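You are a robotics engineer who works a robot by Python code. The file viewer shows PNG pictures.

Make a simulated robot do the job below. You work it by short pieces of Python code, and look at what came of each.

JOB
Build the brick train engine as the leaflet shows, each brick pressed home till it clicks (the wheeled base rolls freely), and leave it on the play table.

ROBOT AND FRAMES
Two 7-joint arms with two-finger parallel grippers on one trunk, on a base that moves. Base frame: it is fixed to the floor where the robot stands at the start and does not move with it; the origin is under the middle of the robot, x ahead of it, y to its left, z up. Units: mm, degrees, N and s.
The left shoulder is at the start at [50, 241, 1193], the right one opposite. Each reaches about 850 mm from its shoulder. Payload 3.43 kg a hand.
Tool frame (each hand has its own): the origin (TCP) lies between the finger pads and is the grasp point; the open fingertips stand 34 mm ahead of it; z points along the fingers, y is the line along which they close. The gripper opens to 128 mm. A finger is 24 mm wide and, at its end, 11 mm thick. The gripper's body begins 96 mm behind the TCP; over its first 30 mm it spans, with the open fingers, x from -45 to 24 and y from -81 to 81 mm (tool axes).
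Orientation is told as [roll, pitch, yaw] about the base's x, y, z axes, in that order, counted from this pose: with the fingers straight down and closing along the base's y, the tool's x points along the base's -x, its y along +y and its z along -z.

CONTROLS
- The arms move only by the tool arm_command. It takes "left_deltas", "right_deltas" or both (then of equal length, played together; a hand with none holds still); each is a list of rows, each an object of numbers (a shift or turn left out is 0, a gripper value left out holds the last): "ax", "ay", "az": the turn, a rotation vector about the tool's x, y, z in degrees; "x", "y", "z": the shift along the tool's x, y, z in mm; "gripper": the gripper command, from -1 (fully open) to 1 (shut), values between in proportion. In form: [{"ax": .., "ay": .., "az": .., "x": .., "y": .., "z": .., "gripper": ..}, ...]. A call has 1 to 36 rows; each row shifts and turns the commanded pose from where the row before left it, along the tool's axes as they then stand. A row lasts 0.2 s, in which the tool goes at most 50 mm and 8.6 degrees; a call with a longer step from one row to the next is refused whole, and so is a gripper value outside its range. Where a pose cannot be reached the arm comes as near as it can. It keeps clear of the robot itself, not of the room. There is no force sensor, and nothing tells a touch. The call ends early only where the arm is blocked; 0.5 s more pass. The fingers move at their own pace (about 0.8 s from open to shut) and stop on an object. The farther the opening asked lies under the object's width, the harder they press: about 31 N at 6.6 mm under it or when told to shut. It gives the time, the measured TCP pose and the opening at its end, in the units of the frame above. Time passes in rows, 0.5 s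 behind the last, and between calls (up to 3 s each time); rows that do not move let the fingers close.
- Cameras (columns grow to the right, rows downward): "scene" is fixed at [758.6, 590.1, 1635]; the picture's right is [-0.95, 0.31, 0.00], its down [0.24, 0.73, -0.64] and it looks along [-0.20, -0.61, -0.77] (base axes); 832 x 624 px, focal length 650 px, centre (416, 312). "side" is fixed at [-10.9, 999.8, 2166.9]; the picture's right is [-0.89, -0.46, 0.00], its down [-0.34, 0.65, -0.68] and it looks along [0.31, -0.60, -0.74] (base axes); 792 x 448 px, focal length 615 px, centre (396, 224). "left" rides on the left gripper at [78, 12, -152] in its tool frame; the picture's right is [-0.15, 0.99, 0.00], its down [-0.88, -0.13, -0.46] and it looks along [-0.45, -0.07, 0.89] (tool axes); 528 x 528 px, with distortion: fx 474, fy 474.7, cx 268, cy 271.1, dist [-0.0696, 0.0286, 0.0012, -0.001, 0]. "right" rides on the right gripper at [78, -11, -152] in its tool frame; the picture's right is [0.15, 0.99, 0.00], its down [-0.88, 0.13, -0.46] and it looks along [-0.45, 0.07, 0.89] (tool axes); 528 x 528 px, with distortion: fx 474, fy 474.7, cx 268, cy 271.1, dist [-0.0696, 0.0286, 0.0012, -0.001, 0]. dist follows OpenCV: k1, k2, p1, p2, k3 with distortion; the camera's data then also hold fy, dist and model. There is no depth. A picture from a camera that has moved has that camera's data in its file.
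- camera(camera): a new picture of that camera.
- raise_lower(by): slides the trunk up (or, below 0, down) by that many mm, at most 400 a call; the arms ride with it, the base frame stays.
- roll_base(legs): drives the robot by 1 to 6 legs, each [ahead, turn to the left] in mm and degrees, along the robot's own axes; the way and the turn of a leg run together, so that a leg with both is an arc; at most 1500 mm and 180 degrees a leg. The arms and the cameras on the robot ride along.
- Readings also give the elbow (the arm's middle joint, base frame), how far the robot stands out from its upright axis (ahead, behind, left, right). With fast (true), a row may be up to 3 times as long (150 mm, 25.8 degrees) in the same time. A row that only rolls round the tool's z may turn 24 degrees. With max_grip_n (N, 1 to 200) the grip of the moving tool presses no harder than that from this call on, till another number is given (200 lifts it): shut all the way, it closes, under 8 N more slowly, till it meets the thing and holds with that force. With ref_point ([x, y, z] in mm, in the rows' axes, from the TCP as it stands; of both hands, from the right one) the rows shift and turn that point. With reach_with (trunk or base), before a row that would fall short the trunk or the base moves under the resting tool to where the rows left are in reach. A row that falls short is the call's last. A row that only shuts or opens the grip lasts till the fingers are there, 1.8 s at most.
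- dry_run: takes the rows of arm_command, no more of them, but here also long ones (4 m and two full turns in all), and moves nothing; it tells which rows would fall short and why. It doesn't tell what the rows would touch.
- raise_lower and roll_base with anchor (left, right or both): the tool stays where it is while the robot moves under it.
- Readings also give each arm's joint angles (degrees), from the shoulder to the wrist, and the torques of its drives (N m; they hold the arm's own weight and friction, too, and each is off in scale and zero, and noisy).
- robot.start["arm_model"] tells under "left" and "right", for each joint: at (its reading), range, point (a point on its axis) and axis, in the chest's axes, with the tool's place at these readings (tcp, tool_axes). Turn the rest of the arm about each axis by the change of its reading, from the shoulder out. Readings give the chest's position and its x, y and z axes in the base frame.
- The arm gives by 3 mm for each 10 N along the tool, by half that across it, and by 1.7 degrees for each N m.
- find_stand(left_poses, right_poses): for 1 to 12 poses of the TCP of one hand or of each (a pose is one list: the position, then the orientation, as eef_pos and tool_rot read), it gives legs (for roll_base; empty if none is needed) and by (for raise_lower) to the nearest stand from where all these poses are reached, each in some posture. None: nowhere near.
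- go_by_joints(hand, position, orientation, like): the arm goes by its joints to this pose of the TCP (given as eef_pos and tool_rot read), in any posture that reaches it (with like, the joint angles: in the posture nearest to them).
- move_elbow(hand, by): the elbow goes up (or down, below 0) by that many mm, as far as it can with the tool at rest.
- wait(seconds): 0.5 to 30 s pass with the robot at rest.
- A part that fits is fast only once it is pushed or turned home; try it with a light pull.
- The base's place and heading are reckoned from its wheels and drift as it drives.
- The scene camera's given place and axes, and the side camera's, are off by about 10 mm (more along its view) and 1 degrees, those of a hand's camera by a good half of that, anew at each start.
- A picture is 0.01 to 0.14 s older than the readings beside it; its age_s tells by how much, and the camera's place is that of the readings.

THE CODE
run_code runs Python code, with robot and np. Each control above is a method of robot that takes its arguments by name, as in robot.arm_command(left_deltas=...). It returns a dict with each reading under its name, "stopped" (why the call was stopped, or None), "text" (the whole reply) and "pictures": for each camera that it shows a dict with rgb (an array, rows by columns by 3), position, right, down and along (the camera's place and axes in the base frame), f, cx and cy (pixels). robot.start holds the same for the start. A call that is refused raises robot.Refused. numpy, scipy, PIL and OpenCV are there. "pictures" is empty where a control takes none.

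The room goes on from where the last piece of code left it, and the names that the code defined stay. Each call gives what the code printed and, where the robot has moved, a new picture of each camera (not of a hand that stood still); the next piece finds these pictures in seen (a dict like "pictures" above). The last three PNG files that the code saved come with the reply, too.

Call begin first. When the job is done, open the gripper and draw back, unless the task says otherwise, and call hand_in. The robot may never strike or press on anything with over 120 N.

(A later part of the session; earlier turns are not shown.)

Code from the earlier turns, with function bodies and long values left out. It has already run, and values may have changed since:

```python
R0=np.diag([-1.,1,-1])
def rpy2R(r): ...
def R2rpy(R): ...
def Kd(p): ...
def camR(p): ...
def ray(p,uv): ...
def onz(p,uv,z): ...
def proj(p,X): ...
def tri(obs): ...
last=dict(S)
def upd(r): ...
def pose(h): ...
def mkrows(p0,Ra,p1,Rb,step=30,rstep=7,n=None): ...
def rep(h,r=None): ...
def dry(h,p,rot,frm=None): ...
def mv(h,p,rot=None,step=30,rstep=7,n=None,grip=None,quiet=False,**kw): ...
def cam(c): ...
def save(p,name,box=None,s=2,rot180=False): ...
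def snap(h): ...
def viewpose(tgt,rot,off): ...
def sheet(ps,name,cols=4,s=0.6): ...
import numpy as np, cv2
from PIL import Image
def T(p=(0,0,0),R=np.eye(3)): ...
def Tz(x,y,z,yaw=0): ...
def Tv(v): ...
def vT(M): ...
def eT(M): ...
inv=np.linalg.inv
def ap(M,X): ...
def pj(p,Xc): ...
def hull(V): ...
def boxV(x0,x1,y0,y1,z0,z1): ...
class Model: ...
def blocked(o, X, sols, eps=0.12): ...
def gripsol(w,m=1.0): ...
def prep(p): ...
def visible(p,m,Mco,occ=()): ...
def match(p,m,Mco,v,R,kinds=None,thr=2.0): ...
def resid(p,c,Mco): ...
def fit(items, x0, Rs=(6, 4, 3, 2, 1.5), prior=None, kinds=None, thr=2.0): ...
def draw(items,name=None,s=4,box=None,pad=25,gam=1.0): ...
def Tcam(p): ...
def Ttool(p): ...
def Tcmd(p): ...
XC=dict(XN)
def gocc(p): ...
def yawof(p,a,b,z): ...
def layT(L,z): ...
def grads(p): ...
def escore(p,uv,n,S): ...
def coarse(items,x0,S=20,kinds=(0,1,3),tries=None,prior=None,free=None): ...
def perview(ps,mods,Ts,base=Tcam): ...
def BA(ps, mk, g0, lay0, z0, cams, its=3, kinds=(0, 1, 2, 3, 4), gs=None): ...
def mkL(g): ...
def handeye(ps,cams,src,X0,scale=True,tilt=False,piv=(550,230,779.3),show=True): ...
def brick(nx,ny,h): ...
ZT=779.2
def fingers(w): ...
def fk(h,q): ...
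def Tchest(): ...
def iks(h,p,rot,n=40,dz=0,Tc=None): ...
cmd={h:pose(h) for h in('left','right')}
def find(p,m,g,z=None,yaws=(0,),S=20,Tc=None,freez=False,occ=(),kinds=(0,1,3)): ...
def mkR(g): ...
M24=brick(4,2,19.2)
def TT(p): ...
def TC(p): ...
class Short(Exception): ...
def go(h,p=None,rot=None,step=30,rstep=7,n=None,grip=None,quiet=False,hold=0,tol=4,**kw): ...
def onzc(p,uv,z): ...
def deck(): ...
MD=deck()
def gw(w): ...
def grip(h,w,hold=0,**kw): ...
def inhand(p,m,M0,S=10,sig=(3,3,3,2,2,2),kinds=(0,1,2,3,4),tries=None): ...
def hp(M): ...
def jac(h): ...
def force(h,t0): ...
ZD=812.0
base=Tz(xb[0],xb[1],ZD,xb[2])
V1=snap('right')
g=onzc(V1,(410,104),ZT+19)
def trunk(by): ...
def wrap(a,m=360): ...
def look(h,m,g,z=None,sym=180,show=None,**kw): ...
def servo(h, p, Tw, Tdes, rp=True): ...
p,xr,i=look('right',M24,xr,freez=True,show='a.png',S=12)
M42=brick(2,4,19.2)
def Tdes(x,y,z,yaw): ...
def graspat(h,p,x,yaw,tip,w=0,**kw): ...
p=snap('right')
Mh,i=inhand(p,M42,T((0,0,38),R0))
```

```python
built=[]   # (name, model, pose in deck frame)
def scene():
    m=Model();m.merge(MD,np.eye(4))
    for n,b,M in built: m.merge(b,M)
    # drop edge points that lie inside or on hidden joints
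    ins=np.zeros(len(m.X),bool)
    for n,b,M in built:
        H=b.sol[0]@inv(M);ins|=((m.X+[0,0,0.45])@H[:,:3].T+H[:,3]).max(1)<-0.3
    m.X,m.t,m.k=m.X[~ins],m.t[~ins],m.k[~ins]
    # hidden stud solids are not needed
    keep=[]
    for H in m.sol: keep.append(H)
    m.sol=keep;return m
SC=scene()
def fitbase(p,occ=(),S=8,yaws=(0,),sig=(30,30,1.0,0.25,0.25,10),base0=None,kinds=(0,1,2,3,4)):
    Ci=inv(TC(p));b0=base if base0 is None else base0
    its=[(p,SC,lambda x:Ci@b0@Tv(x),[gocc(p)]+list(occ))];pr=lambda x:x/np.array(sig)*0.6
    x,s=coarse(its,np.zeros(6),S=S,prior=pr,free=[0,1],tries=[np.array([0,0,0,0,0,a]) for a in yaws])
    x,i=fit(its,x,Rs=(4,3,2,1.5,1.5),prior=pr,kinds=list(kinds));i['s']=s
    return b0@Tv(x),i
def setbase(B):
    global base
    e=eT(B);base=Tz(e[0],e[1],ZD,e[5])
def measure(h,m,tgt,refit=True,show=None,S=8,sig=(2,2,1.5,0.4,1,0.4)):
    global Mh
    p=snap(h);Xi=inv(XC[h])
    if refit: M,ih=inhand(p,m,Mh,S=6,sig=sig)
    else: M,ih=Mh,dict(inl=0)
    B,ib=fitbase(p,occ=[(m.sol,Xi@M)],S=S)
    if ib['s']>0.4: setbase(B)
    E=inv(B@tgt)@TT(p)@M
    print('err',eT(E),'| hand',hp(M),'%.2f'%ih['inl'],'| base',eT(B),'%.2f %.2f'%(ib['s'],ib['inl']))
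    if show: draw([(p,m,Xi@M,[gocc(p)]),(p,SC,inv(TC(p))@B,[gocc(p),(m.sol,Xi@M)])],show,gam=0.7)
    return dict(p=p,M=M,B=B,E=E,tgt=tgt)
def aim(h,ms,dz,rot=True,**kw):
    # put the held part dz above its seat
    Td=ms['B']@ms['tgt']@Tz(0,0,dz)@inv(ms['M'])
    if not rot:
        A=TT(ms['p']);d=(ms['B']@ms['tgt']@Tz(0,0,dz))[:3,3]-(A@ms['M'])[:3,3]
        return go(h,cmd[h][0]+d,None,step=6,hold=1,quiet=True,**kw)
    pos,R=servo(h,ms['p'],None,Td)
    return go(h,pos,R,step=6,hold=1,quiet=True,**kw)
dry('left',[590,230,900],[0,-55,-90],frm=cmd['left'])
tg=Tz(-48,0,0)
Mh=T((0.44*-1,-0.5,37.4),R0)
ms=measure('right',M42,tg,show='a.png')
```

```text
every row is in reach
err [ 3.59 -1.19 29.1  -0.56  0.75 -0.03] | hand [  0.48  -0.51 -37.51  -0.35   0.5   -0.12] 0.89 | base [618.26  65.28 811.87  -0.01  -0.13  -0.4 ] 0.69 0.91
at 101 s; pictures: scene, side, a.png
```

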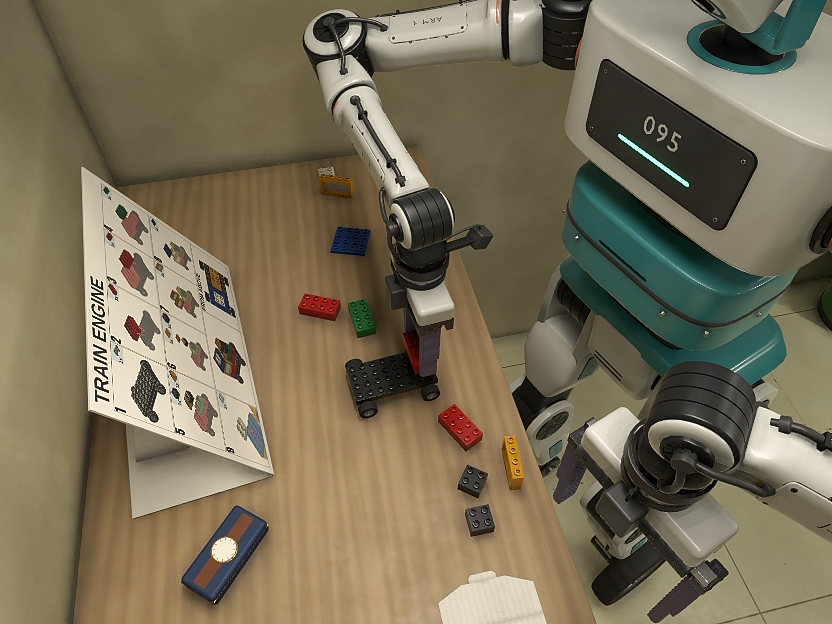

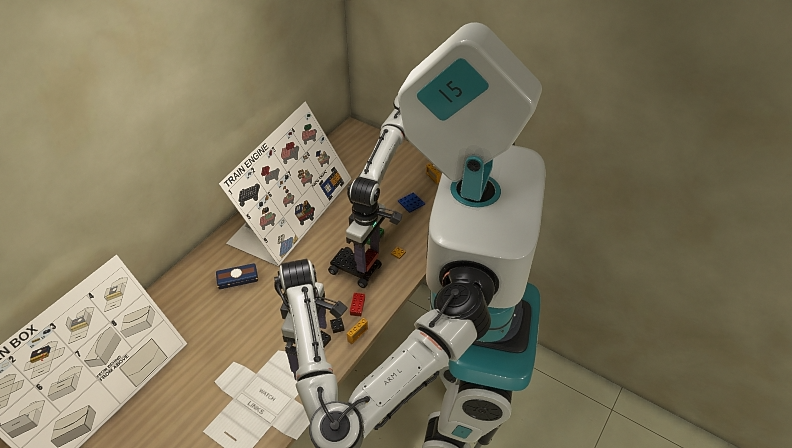

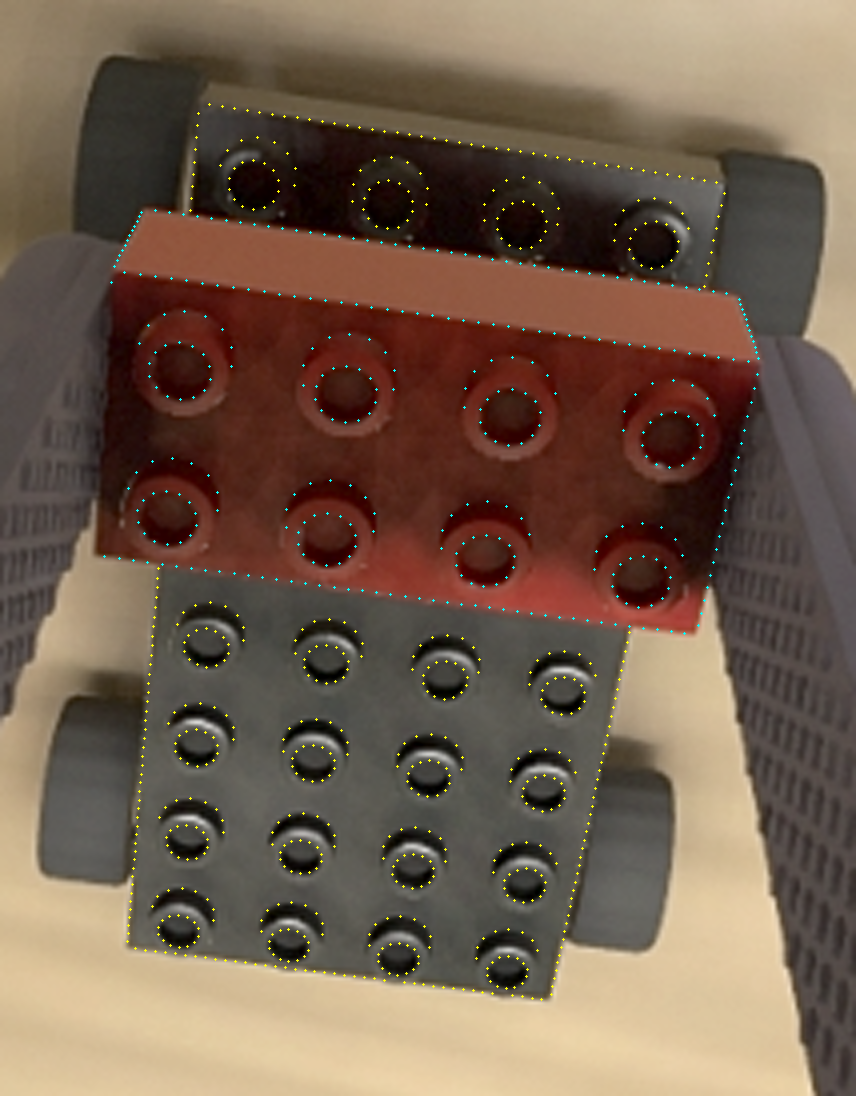

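```python
go('left',[590,300,960],[0,-25,-60])
go('left',[590,200,865],[0,-55,-90],step=20,hold=1);print(last['left_joint angles'])
ms=measure('right',M42,tg)
aim('right',ms,14);ms=measure('right',M42,tg)
aim('right',ms,8);ms=measure('right',M42,tg)
aim('right',ms,8,rot=False);ms=measure('right',M42,tg)
def side(h,name='b.png',extra=(),s=4,gam=0.7,overlay=False,pad=30):
    p=snap(h);B,i=fitbase(p,occ=[(m.sol,inv(TC(p))@M) for m,M in extra],S=8,sig=(3,3,1.5,0.3,0.3,1))
    its=[(p,SC,inv(TC(p))@B,[gocc(p)])]
    U=pj(p,ap(inv(TC(p))@B,boxV(-66,66,-48,48,-34,max([30]+[M[2,3]+45 for n,m,M in built]))))
    box=(max(0,int(U[:,0].min())),max(0,int(U[:,1].min())),min(528,int(U[:,0].max())),min(528,int(U[:,1].max())))
    im=p['rgb'][box[1]:box[3],box[0]:box[2]];im=(255*(im/255.)**gam).astype(np.uint8)
    if overlay: im=draw(its,None,s=s,box=box,gam=gam)
    else: im=cv2.resize(im,None,fx=s,fy=s,interpolation=cv2.INTER_CUBIC)
    Image.fromarray(im[::-1,::-1].copy()).save(name);return p,B
pl,B=side('left');print(eT(B))
```

```text
left cmd [590. 300. 960.] [  0. -25. -60.] -> meas [591.1 300.3 958.4] [0.0, -24.7, -59.9] w 128.0 elb [346.1, 603.9, 1131.2] 
left cmd [590. 200. 865.] [  0. -55. -90.] -> meas [589.3 200.7 863.3] [-0.2, -55.2, -89.8] w 128.0 elb [334.2, 549.4, 1032.5] 
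[42.6, 32.4, -64.4, 89.3, 103.0, -59.6, -72.0]
err [ 3.47 -0.95 29.06 -0.61  0.67  0.08] | hand [  0.5   -0.51 -37.5   -0.4    0.44  -0.13] 0.90 | base [618.21  65.28 811.99  -0.02  -0.1   -0.41] 0.68 0.90
err [-0.89  1.09 14.9  -0.05 -0.27  0.06] | hand [  0.43  -0.56 -37.19  -0.51   0.31  -0.12] 0.90 | base [617.03  64.63 813.04  -0.02  -0.09  -0.4 ] 0.71 0.87
err [ 0.63 -0.46  7.76 -0.04 -0.24  0.09] | hand [  0.41  -0.57 -37.16  -0.51   0.33  -0.14] 0.90 | base [616.93  64.56 812.03  -0.01  -0.03  -0.4 ] 0.71 0.85
err [-0.24 -0.35  7.8   0.08  0.1   0.09] | hand [  0.42  -0.55 -37.19  -0.47   0.31  -0.11] 0.91 | base [617.47  64.87 811.84   0.06   0.06  -0.43] 0.72 0.85
[617.32  64.9  810.72  -0.35   0.07  -0.39]
at 108 s; pictures: scene, right, left, side, b.png
```

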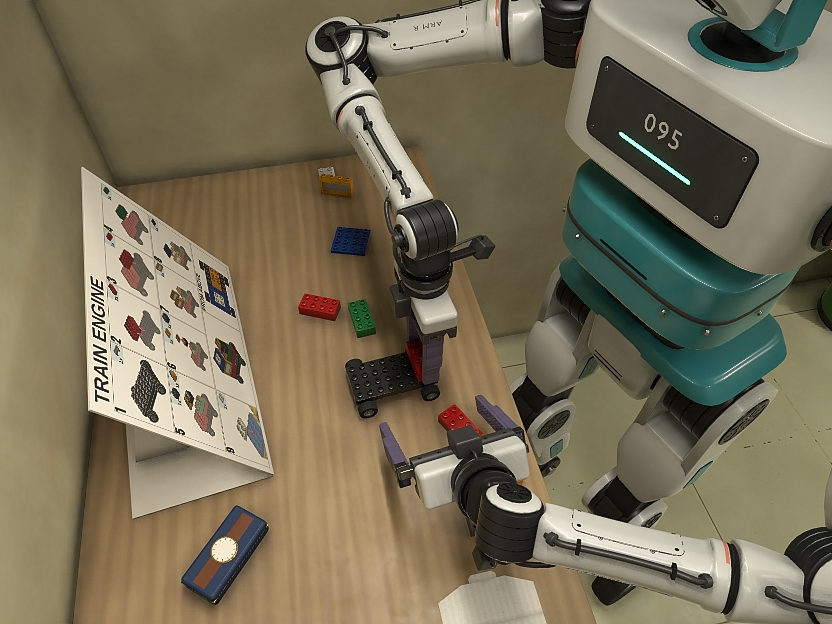

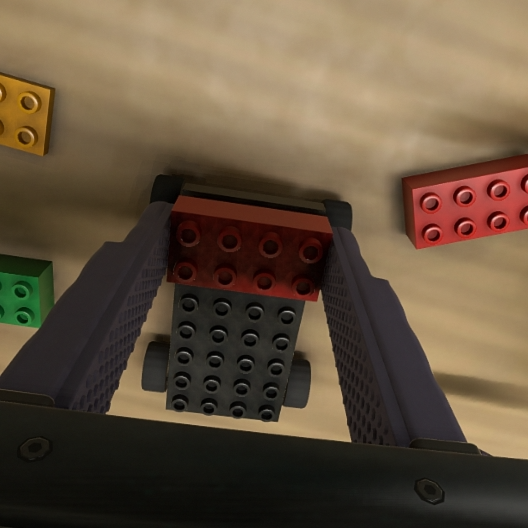

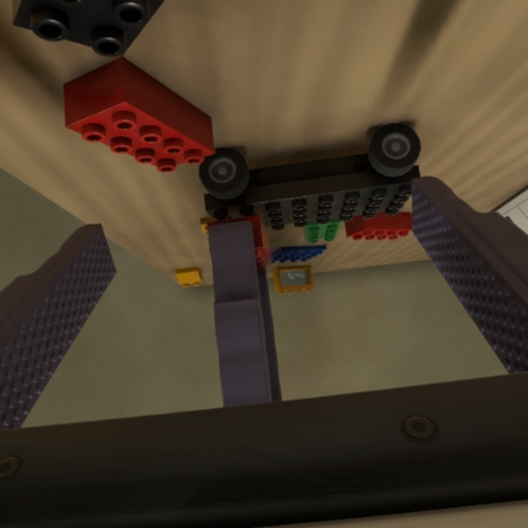

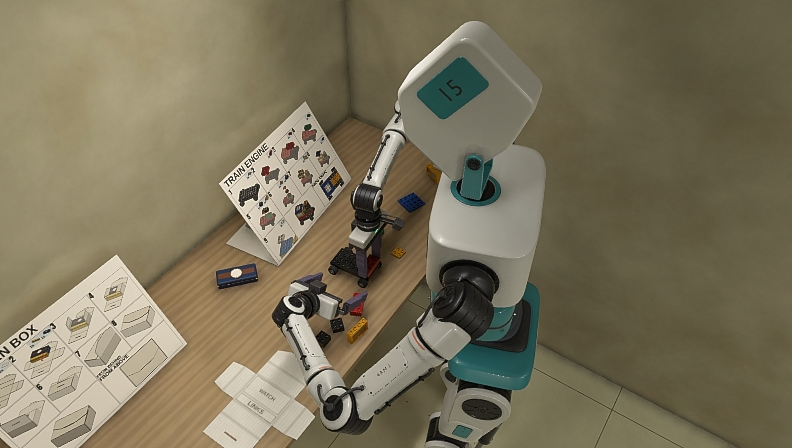

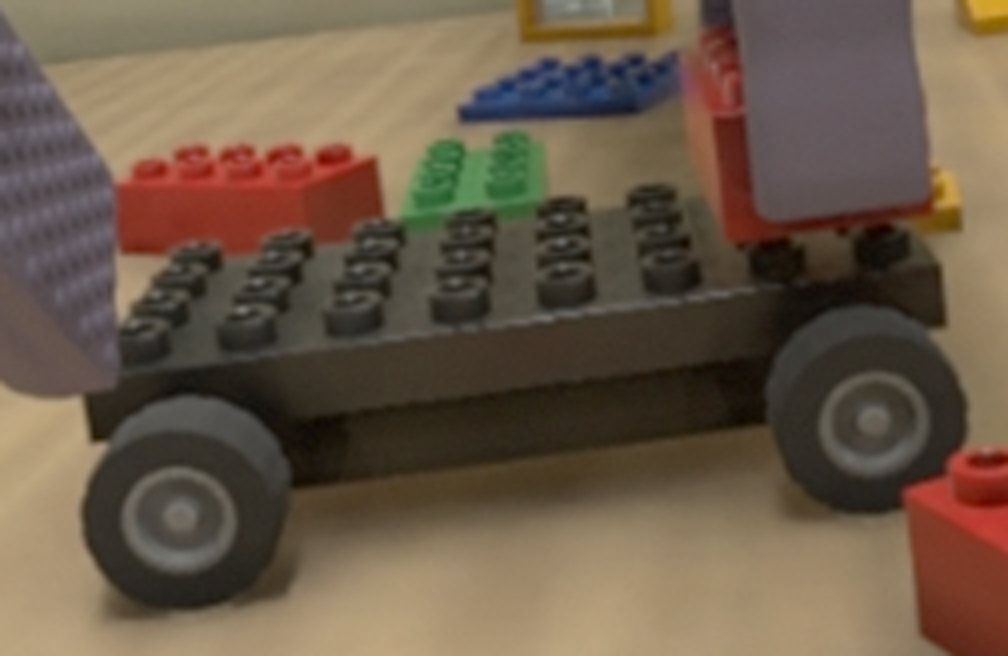

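```python
def tq(h,n=1): return np.array(last[h+'_joint torques'])
def down(h,d,m,tg,**kw):
    go(h,cmd[h][0]+[0,0,-d],n=max(1,int(abs(d)/1.5+0.99)),hold=1,quiet=True,tol=99)
    f=force(h,T0);print('cmd z %.1f F'%cmd[h][0][2],f,end=' ');ms=measure(h,m,tg,**kw);ms['F']=f;return ms
aim('right',ms,5.8,rot=False);T0=tq('right');ms=measure('right',M42,tg)
for k in range(5):
    ms=down('right',1.5,M42,tg)
    if abs(ms['F'][2])>15: break
pl,B=side('left')
```

```text
err [ 0.19  0.16  6.09  0.12  0.23 -0.  ] | hand [  0.45  -0.56 -37.25  -0.49   0.32  -0.15] 0.89 | base [617.26  65.5  812.8    0.03  -0.    -0.35] 0.72 0.86
cmd z 854.8 F [-1.18 -0.11 -0.37] err [ 0.31 -0.15  5.02  0.13  0.22  0.03] | hand [  0.44  -0.56 -37.2   -0.47   0.3   -0.12] 0.90 | base [618.13  65.5  812.32   0.02  -0.01  -0.31] 0.71 0.85
cmd z 853.3 F [-0.3  -0.84  2.23] err [-0.51 -0.04  4.13 -0.03  0.04 -0.13] | hand [  0.44  -0.56 -37.15  -0.46   0.27  -0.12] 0.91 | base [618.68  65.18 812.46   0.07   0.04  -0.24] 0.74 0.81
cmd z 851.8 F [-0.76 -2.26  8.59] err [-0.8  -0.02  4.09 -0.02 -0.23 -0.15] | hand [  0.44  -0.56 -37.16  -0.47   0.27  -0.11] 0.90 | base [619.    64.53 812.35   0.12   0.22  -0.21] 0.70 0.79
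cmd z 850.3 F [-0.16 -3.36 10.36] err [-0.71 -0.05  3.89  0.05 -0.27 -0.11] | hand [  0.46  -0.55 -37.2   -0.45   0.26  -0.1 ] 0.90 | base [619.4   64.84 811.89   0.1    0.21  -0.24] 0.73 0.77
cmd z 848.8 F [-0.25 -4.04 13.19] err [-0.45 -0.07  3.88  0.05 -0.08 -0.06] | hand [  0.45  -0.55 -37.14  -0.44   0.24  -0.09] 0.91 | base [619.23  64.82 812.04   0.05  -0.03  -0.28] 0.72 0.86
at 112 s; pictures: scene, right, side, b.png
```

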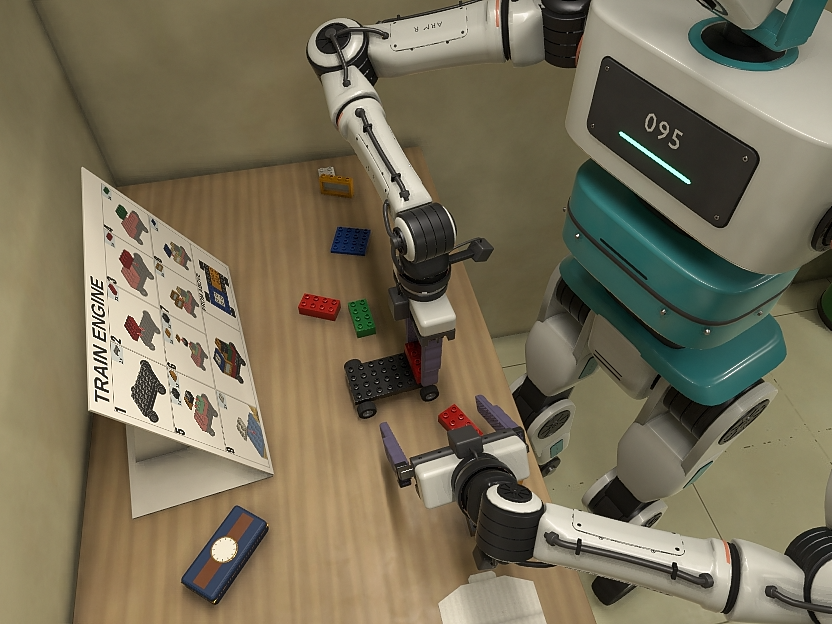

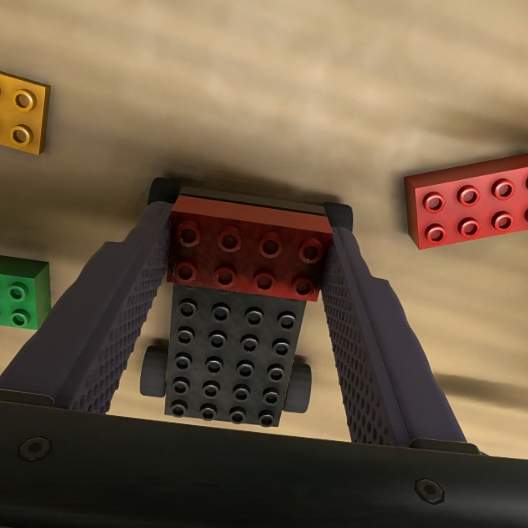

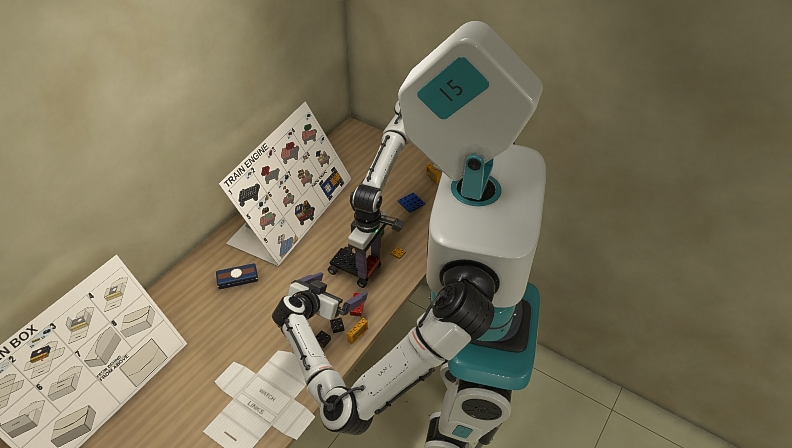

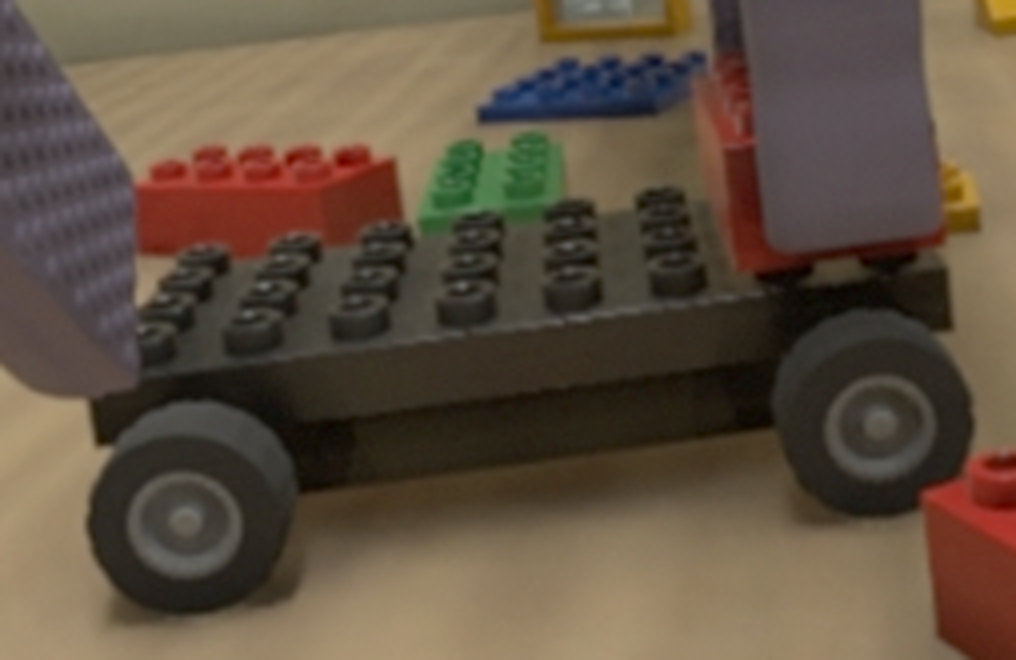

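```python
for k in range(5):
    ms=down('right',1.5,M42,tg)
    if abs(ms['F'][2])>35 or ms['E'][2,3]<0.5: break
pl,B=side('left')
```

```text
cmd z 847.3 F [-0.18 -3.57 14.34] err [-1.36 -0.05  3.99 -0.07 -0.72 -0.14] | hand [  0.46  -0.57 -37.17  -0.47   0.24  -0.11] 0.92 | base [619.91  65.44 811.92   0.16   0.53  -0.22] 0.72 0.83
cmd z 845.8 F [-0.01 -4.28 15.65] err [-0.7  -0.04  1.9  -0.03 -0.83 -0.08] | hand [  0.6   -0.56 -37.23  -0.44  -0.05  -0.09] 0.92 | base [620.77  64.55 811.55   0.13   0.35  -0.31] 0.73 0.85
cmd z 844.3 F [-0.09 -6.3  17.06] err [-0.41 -0.03  0.93 -0.15 -0.75 -0.09] | hand [  0.65  -0.56 -37.33  -0.43  -0.07  -0.08] 0.93 | base [620.9   64.88 812.29   0.07   0.17  -0.25] 0.72 0.85
cmd z 842.8 F [-0.22 -5.15 19.8 ] err [-0.33 -0.03  0.67 -0.13 -0.66 -0.07] | hand [  0.65  -0.55 -37.34  -0.43  -0.04  -0.08] 0.91 | base [620.57  64.89 812.39   0.06   0.11  -0.26] 0.70 0.85
cmd z 841.3 F [ 0.03 -5.73 22.17] err [-0.21 -0.04  0.17 -0.13 -0.34 -0.1 ] | hand [  0.65  -0.56 -37.32  -0.44  -0.07  -0.11] 0.92 | base [620.61  64.9  813.15   0.05  -0.31  -0.27] 0.70 0.87
at 115 s; pictures: scene, right, side, b.png
```

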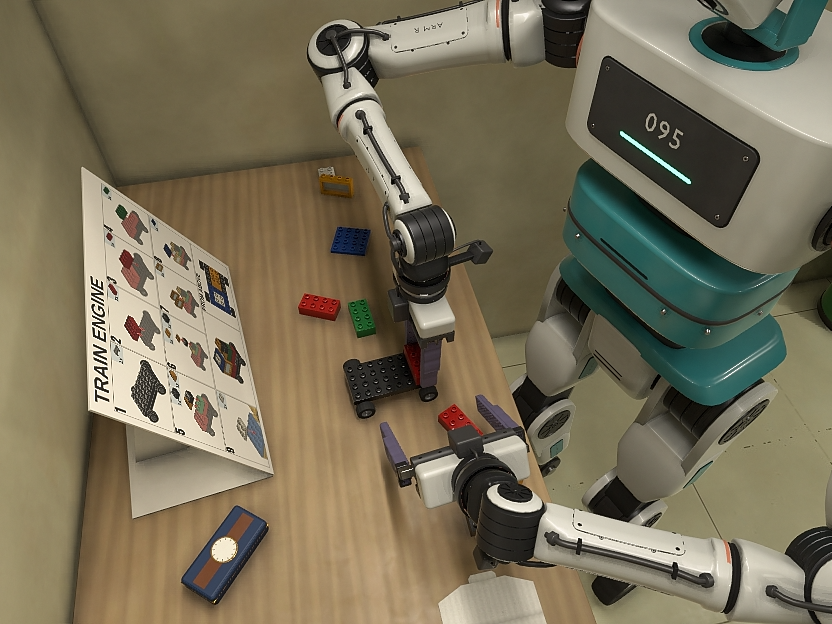

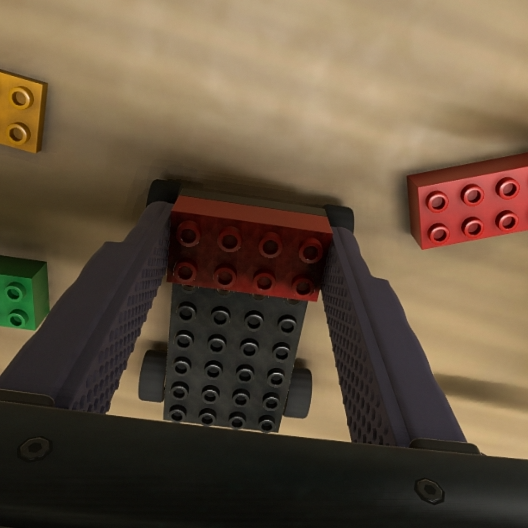

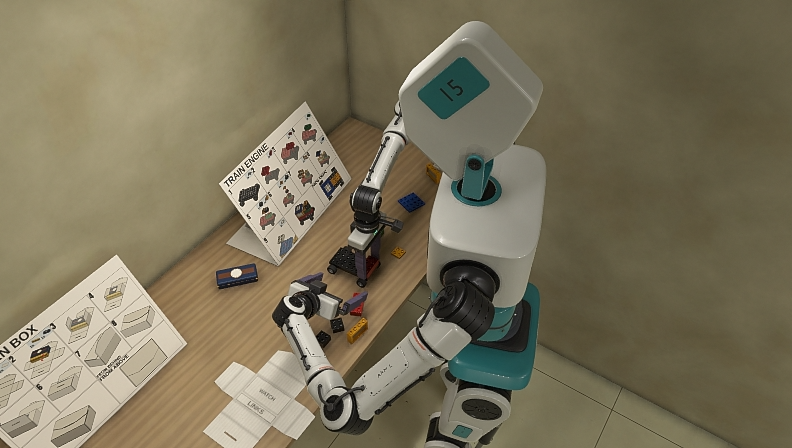

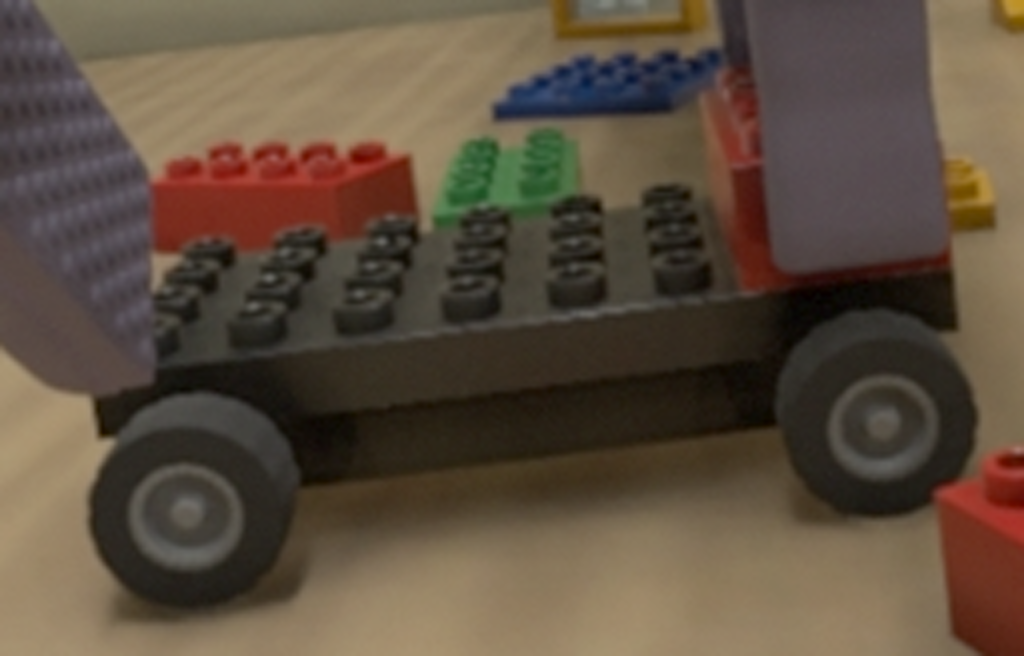

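```python
for k in range(4):
    ms=down('right',1.5,M42,tg)
    if abs(ms['F'][2])>32: break
zc=cmd['right'][0][2]
ms=down('right',-(851.0-zc),M42,tg)
ms=down('right',-4,M42,tg,S=10)
pl,B=side('left');print(eT(B))
```

```text
cmd z 839.8 F [-0.53 -7.65 28.82] err [-0.17 -0.04  0.08 -0.08 -0.36 -0.08] | hand [  0.66  -0.56 -37.35  -0.42  -0.07  -0.1 ] 0.91 | base [621.05  64.74 812.81   0.07  -0.34  -0.26] 0.70 0.86
cmd z 838.3 F [ 0.23 -8.11 29.73] err [-0.15 -0.03  0.05 -0.05 -0.41 -0.08] | hand [  0.67  -0.56 -37.34  -0.41  -0.09  -0.09] 0.91 | base [620.83  64.47 813.8    0.06  -0.43  -0.41] 0.65 0.87
cmd z 836.8 F [ 0.44 -8.02 33.98] err [-0.15 -0.07  0.05 -0.07 -0.43 -0.07] | hand [  0.64  -0.59 -37.29  -0.44  -0.08  -0.1 ] 0.92 | base [620.55  64.53 813.9    0.04  -0.45  -0.48] 0.64 0.87
cmd z 851.0 F [-0.13 -0.48 -0.38] err [-0.27 -0.05  0.37 -0.1  -0.2  -0.08] | hand [  0.67  -0.55 -37.34  -0.43  -0.09  -0.1 ] 0.92 | base [617.79  65.38 812.37   0.09  -0.04  -0.28] 0.60 0.85
cmd z 855.0 F [-0.61 -0.51  0.4 ] err [-0.35 -0.07  0.56 -0.1  -0.15 -0.09] | hand [  0.67  -0.55 -37.34  -0.45  -0.1   -0.12] 0.92 | base [619.41  65.3  815.63   0.11  -0.11  -0.24] 0.68 0.85
[620.66  53.5  812.45   0.71  -0.06  -0.88]
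at 119 s; pictures: scene, right, side, b.png
```

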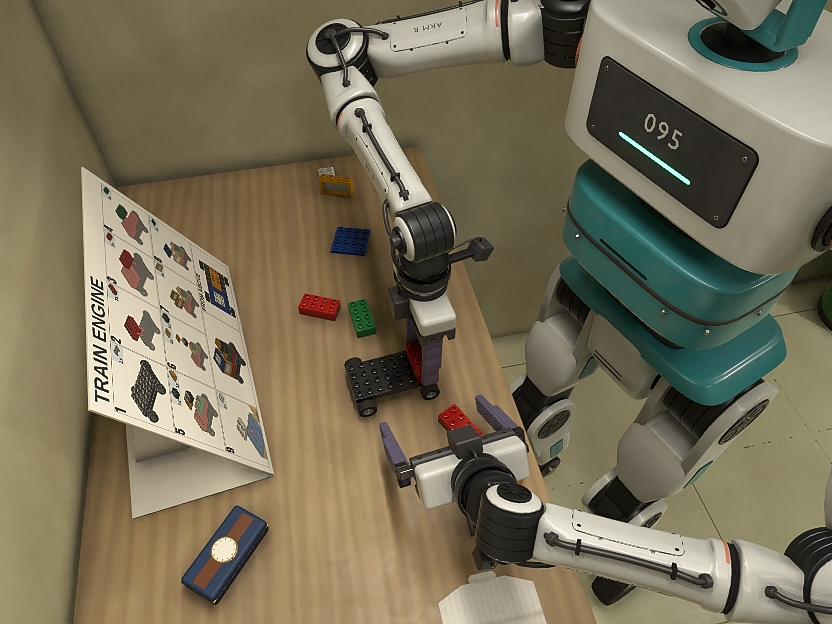

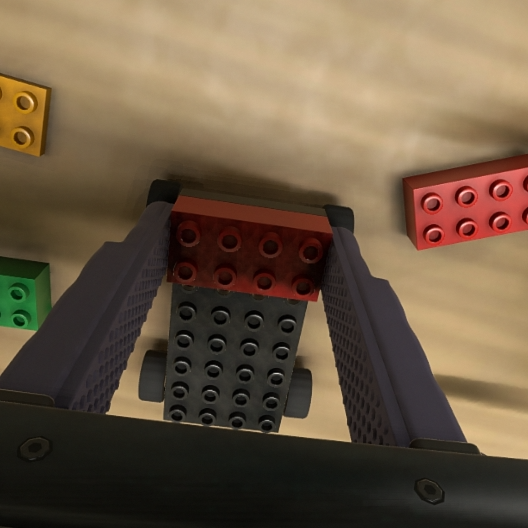

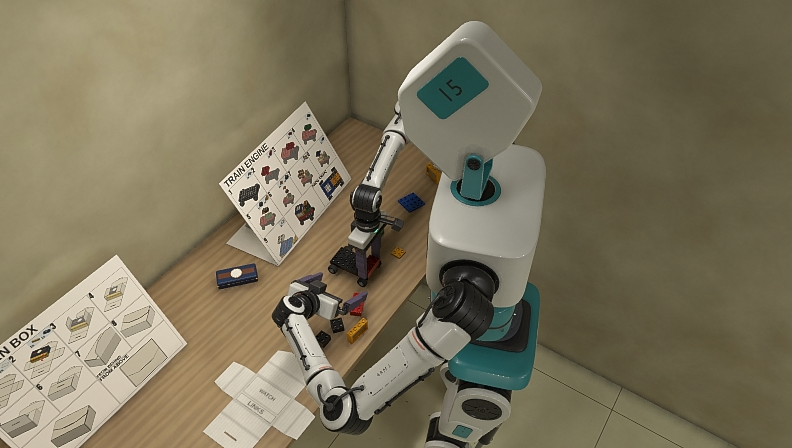

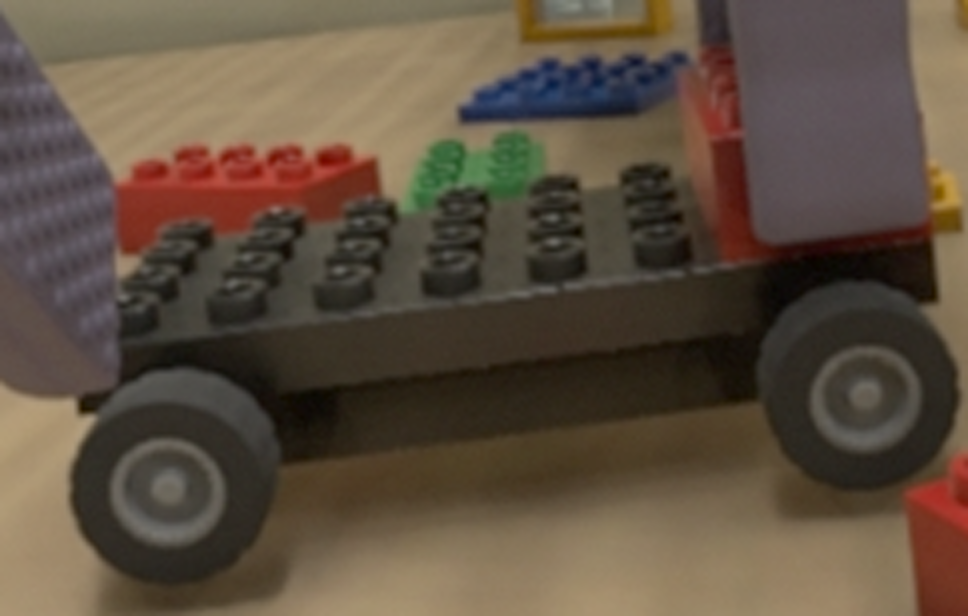

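```python
ms=down('right',4.5,M42,tg)
print(grip('right',68),grip('right',80))
go('right',cmd['right'][0]+[0,0,50],step=12,hold=1)
built.append(('red1',M42,tg));SC=scene()
p=snap('right');B,i=fitbase(p);print(eT(B),i['s'],i['inl']);setbase(B)
pl,B=side('left');print(eT(B))
go('right',[640,-170,920],[0,0,0])
go('left',[570,230,930],[0,-25,-40])
go('left',[548,170,875],[0,0,20],hold=1,grip=gw(78))
p,xr,i=look('left',M42,[541,164,20],freez=True,show='a.png',yaws=np.arange(-6,7,2))
```

```text
cmd z 850.5 F [-0.8   0.06  2.14] err [-0.28 -0.06  0.39 -0.13 -0.21 -0.08] | hand [  0.66  -0.54 -37.31  -0.45  -0.09  -0.1 ] 0.92 | base [618.42  66.48 812.62   0.07  -0.07  -0.28] 0.67 0.86
68.1 80.1
right cmd [566.81  65.26 900.5 ] [ 0.66 -0.4  -0.15] -> meas [569.6  66.4 899.3] [0.3, -0.2, -0.2] w 80.1 elb [593.6, -234.9, 1181.2] 
[618.74  66.04 811.47  -0.04   0.07  -0.3 ] 0.6926110569254745 0.9315196998123827
[618.96  66.25 811.96  -0.52   0.09  -0.53]
right cmd [ 640. -170.  920.] [0. 0. 0.] -> meas [ 642.  -167.8  919. ] [-0.1, 0.4, -0.3] w 80.1 elb [448.2, -388.6, 1216.6] 
left cmd [570. 230. 930.] [  0. -25. -40.] -> meas [568.9 230.8 929.2] [0.3, -25.0, -40.0] w 128.0 elb [372.1, 562.2, 1081.9] 
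left cmd [548. 170. 875.] [ 0.  0. 20.] -> meas [548.8 171.5 874.2] [0.5, 0.0, 20.0] w 77.4 elb [433.6, 441.1, 1053.6] 
seen [546.14 173.98  20.25 779.56] score 0.71 inl 0.98
at 130 s; pictures: scene, right, left, side, b.png, a.png
```

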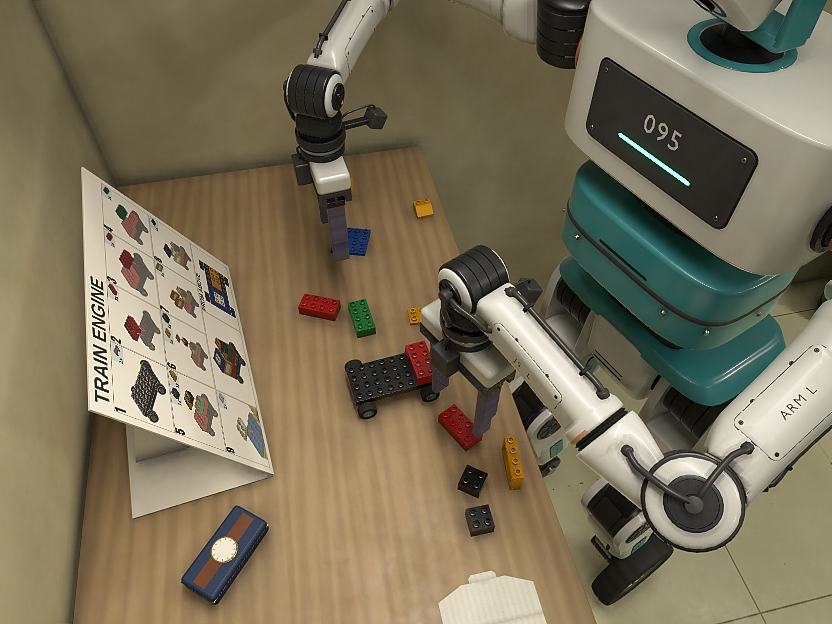

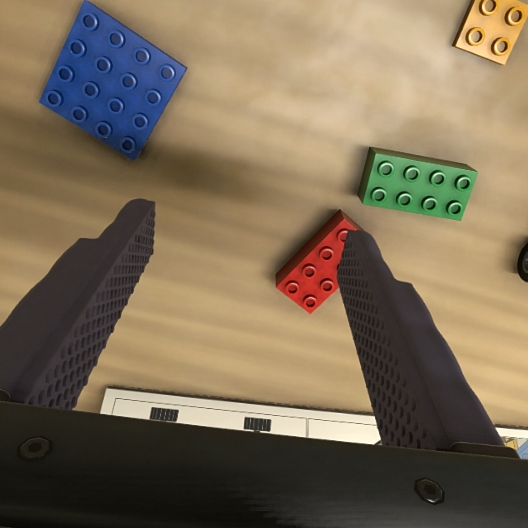

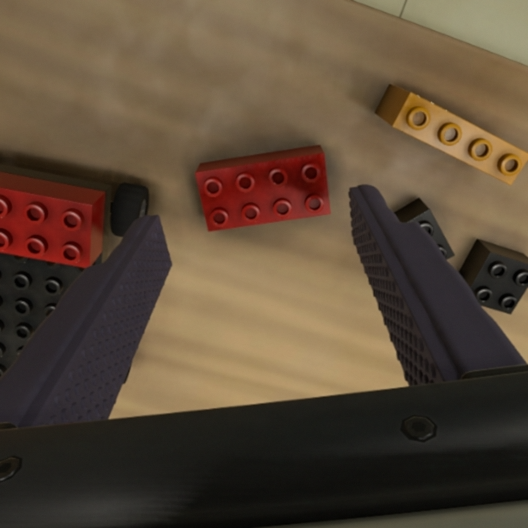

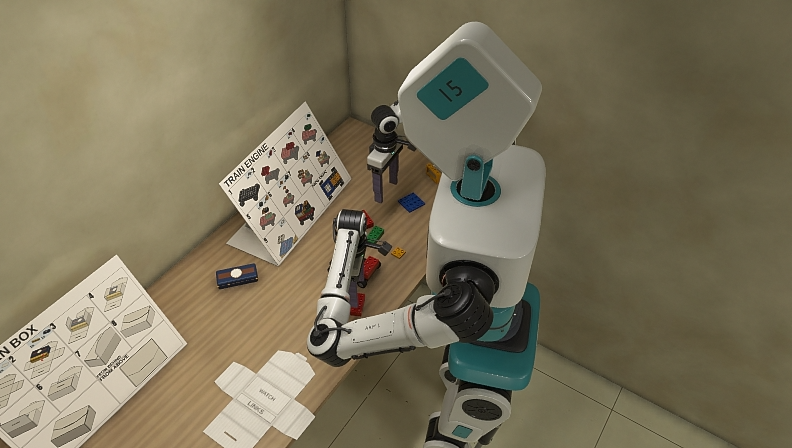

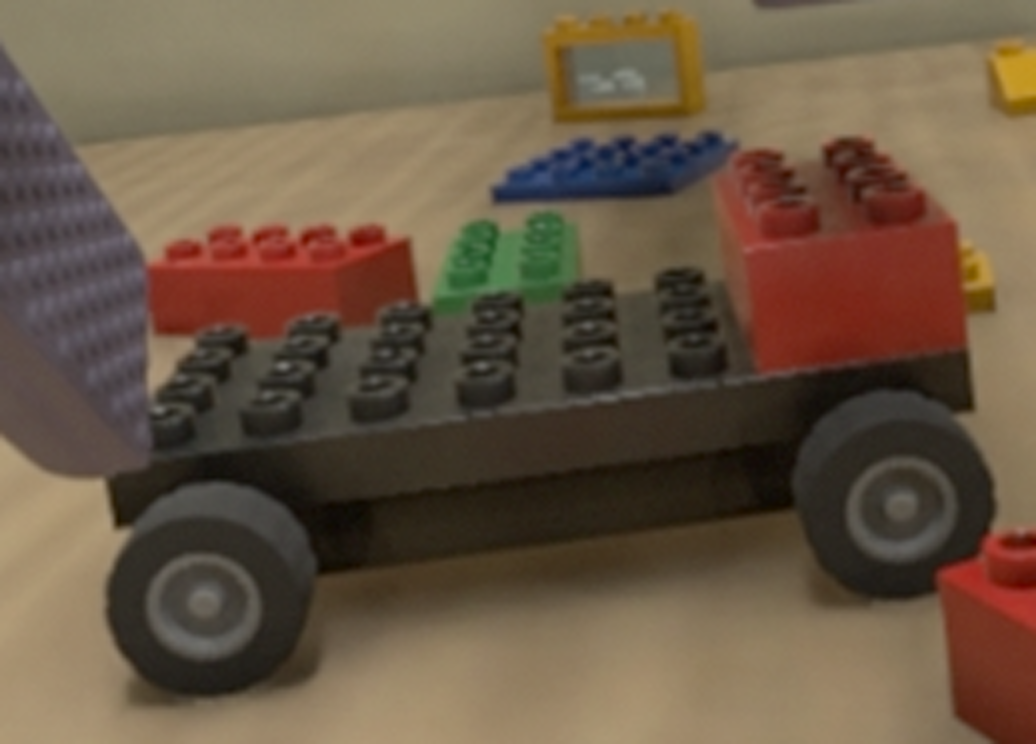

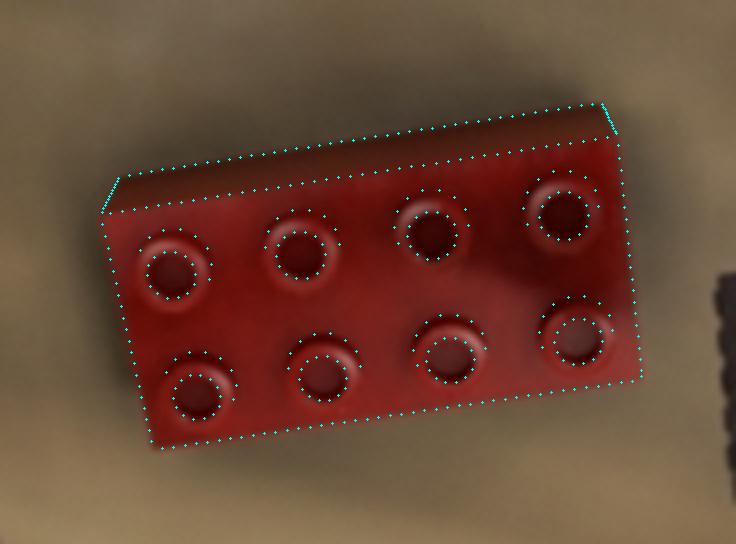

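```python
print(grip('left',74))
go('left',*servo('left',p,None,Tdes(xr[0],xr[1],845,xr[2])),step=12,hold=1)
p,xr,i=look('left',M42,xr,freez=True,S=8)
assert i['s']>0.5
graspat('left',p,xr,xr[2],4)
go('left',cmd['left'][0]+[0,0,80],step=20)
tg=Tz(-16,0,0);c=eT(base@tg)
go('left',[c[0]+2,c[1],890],[0,0,c[5]],hold=1)
p=snap('left');Mh,i=inhand(p,M42,T((0,0,38),R0),sig=(3,3,2,0.5,1,0.5));print(hp(Mh),i['s'],i['inl'])
ms=measure('left',M42,tg,show='a.png')
dry('right',[600,-70,865],[0,-55,90],frm=cmd['right'])
```

```text
74.8
left cmd [545.9  172.52 845.25] [-0.5  -0.01 20.21] -> meas [545.6 172.8 842.5] [-0.4, 0.0, 19.9] w 74.8 elb [423.4, 444.2, 1043.6] 
seen [545.29 173.25  20.17 778.27] score 0.72 inl 0.95
left cmd [545.81 172.7  818.61] [-0.24 -0.02 20.46] -> meas [544.7 174.  817.8] [-0.2, 0.0, 20.4] w 74.8 elb [420.1, 444.8, 1032.8] 
width 62.9
left cmd [545.81 172.7  898.61] [-0.24 -0.02 20.46] -> meas [548.  172.6 898. ] [-0.2, 0.0, 20.4] w 62.9 elb [447.6, 452.6, 1082.8] 
left cmd [604.74  66.13 890.  ] [ 0.   0.  -0.3] -> meas [605.2  65.4 888.5] [0.1, -0.2, -0.3] w 62.9 elb [475.4, 333.9, 1105.0] 
[ -0.21   0.06 -37.2    0.59   0.85   0.02] 0.7288702200067056 0.8066465256797583
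err [ 2.33 -0.75 39.72  0.99  0.37  0.2 ] | hand [ -0.25   0.13 -37.13   0.79   0.86   0.1 ] 0.81 | base [617.92  66.68 810.9   -0.06   0.26  -0.45] 0.66 0.86
every row is in reach
at 137 s; pictures: scene, left, side, a.png
```

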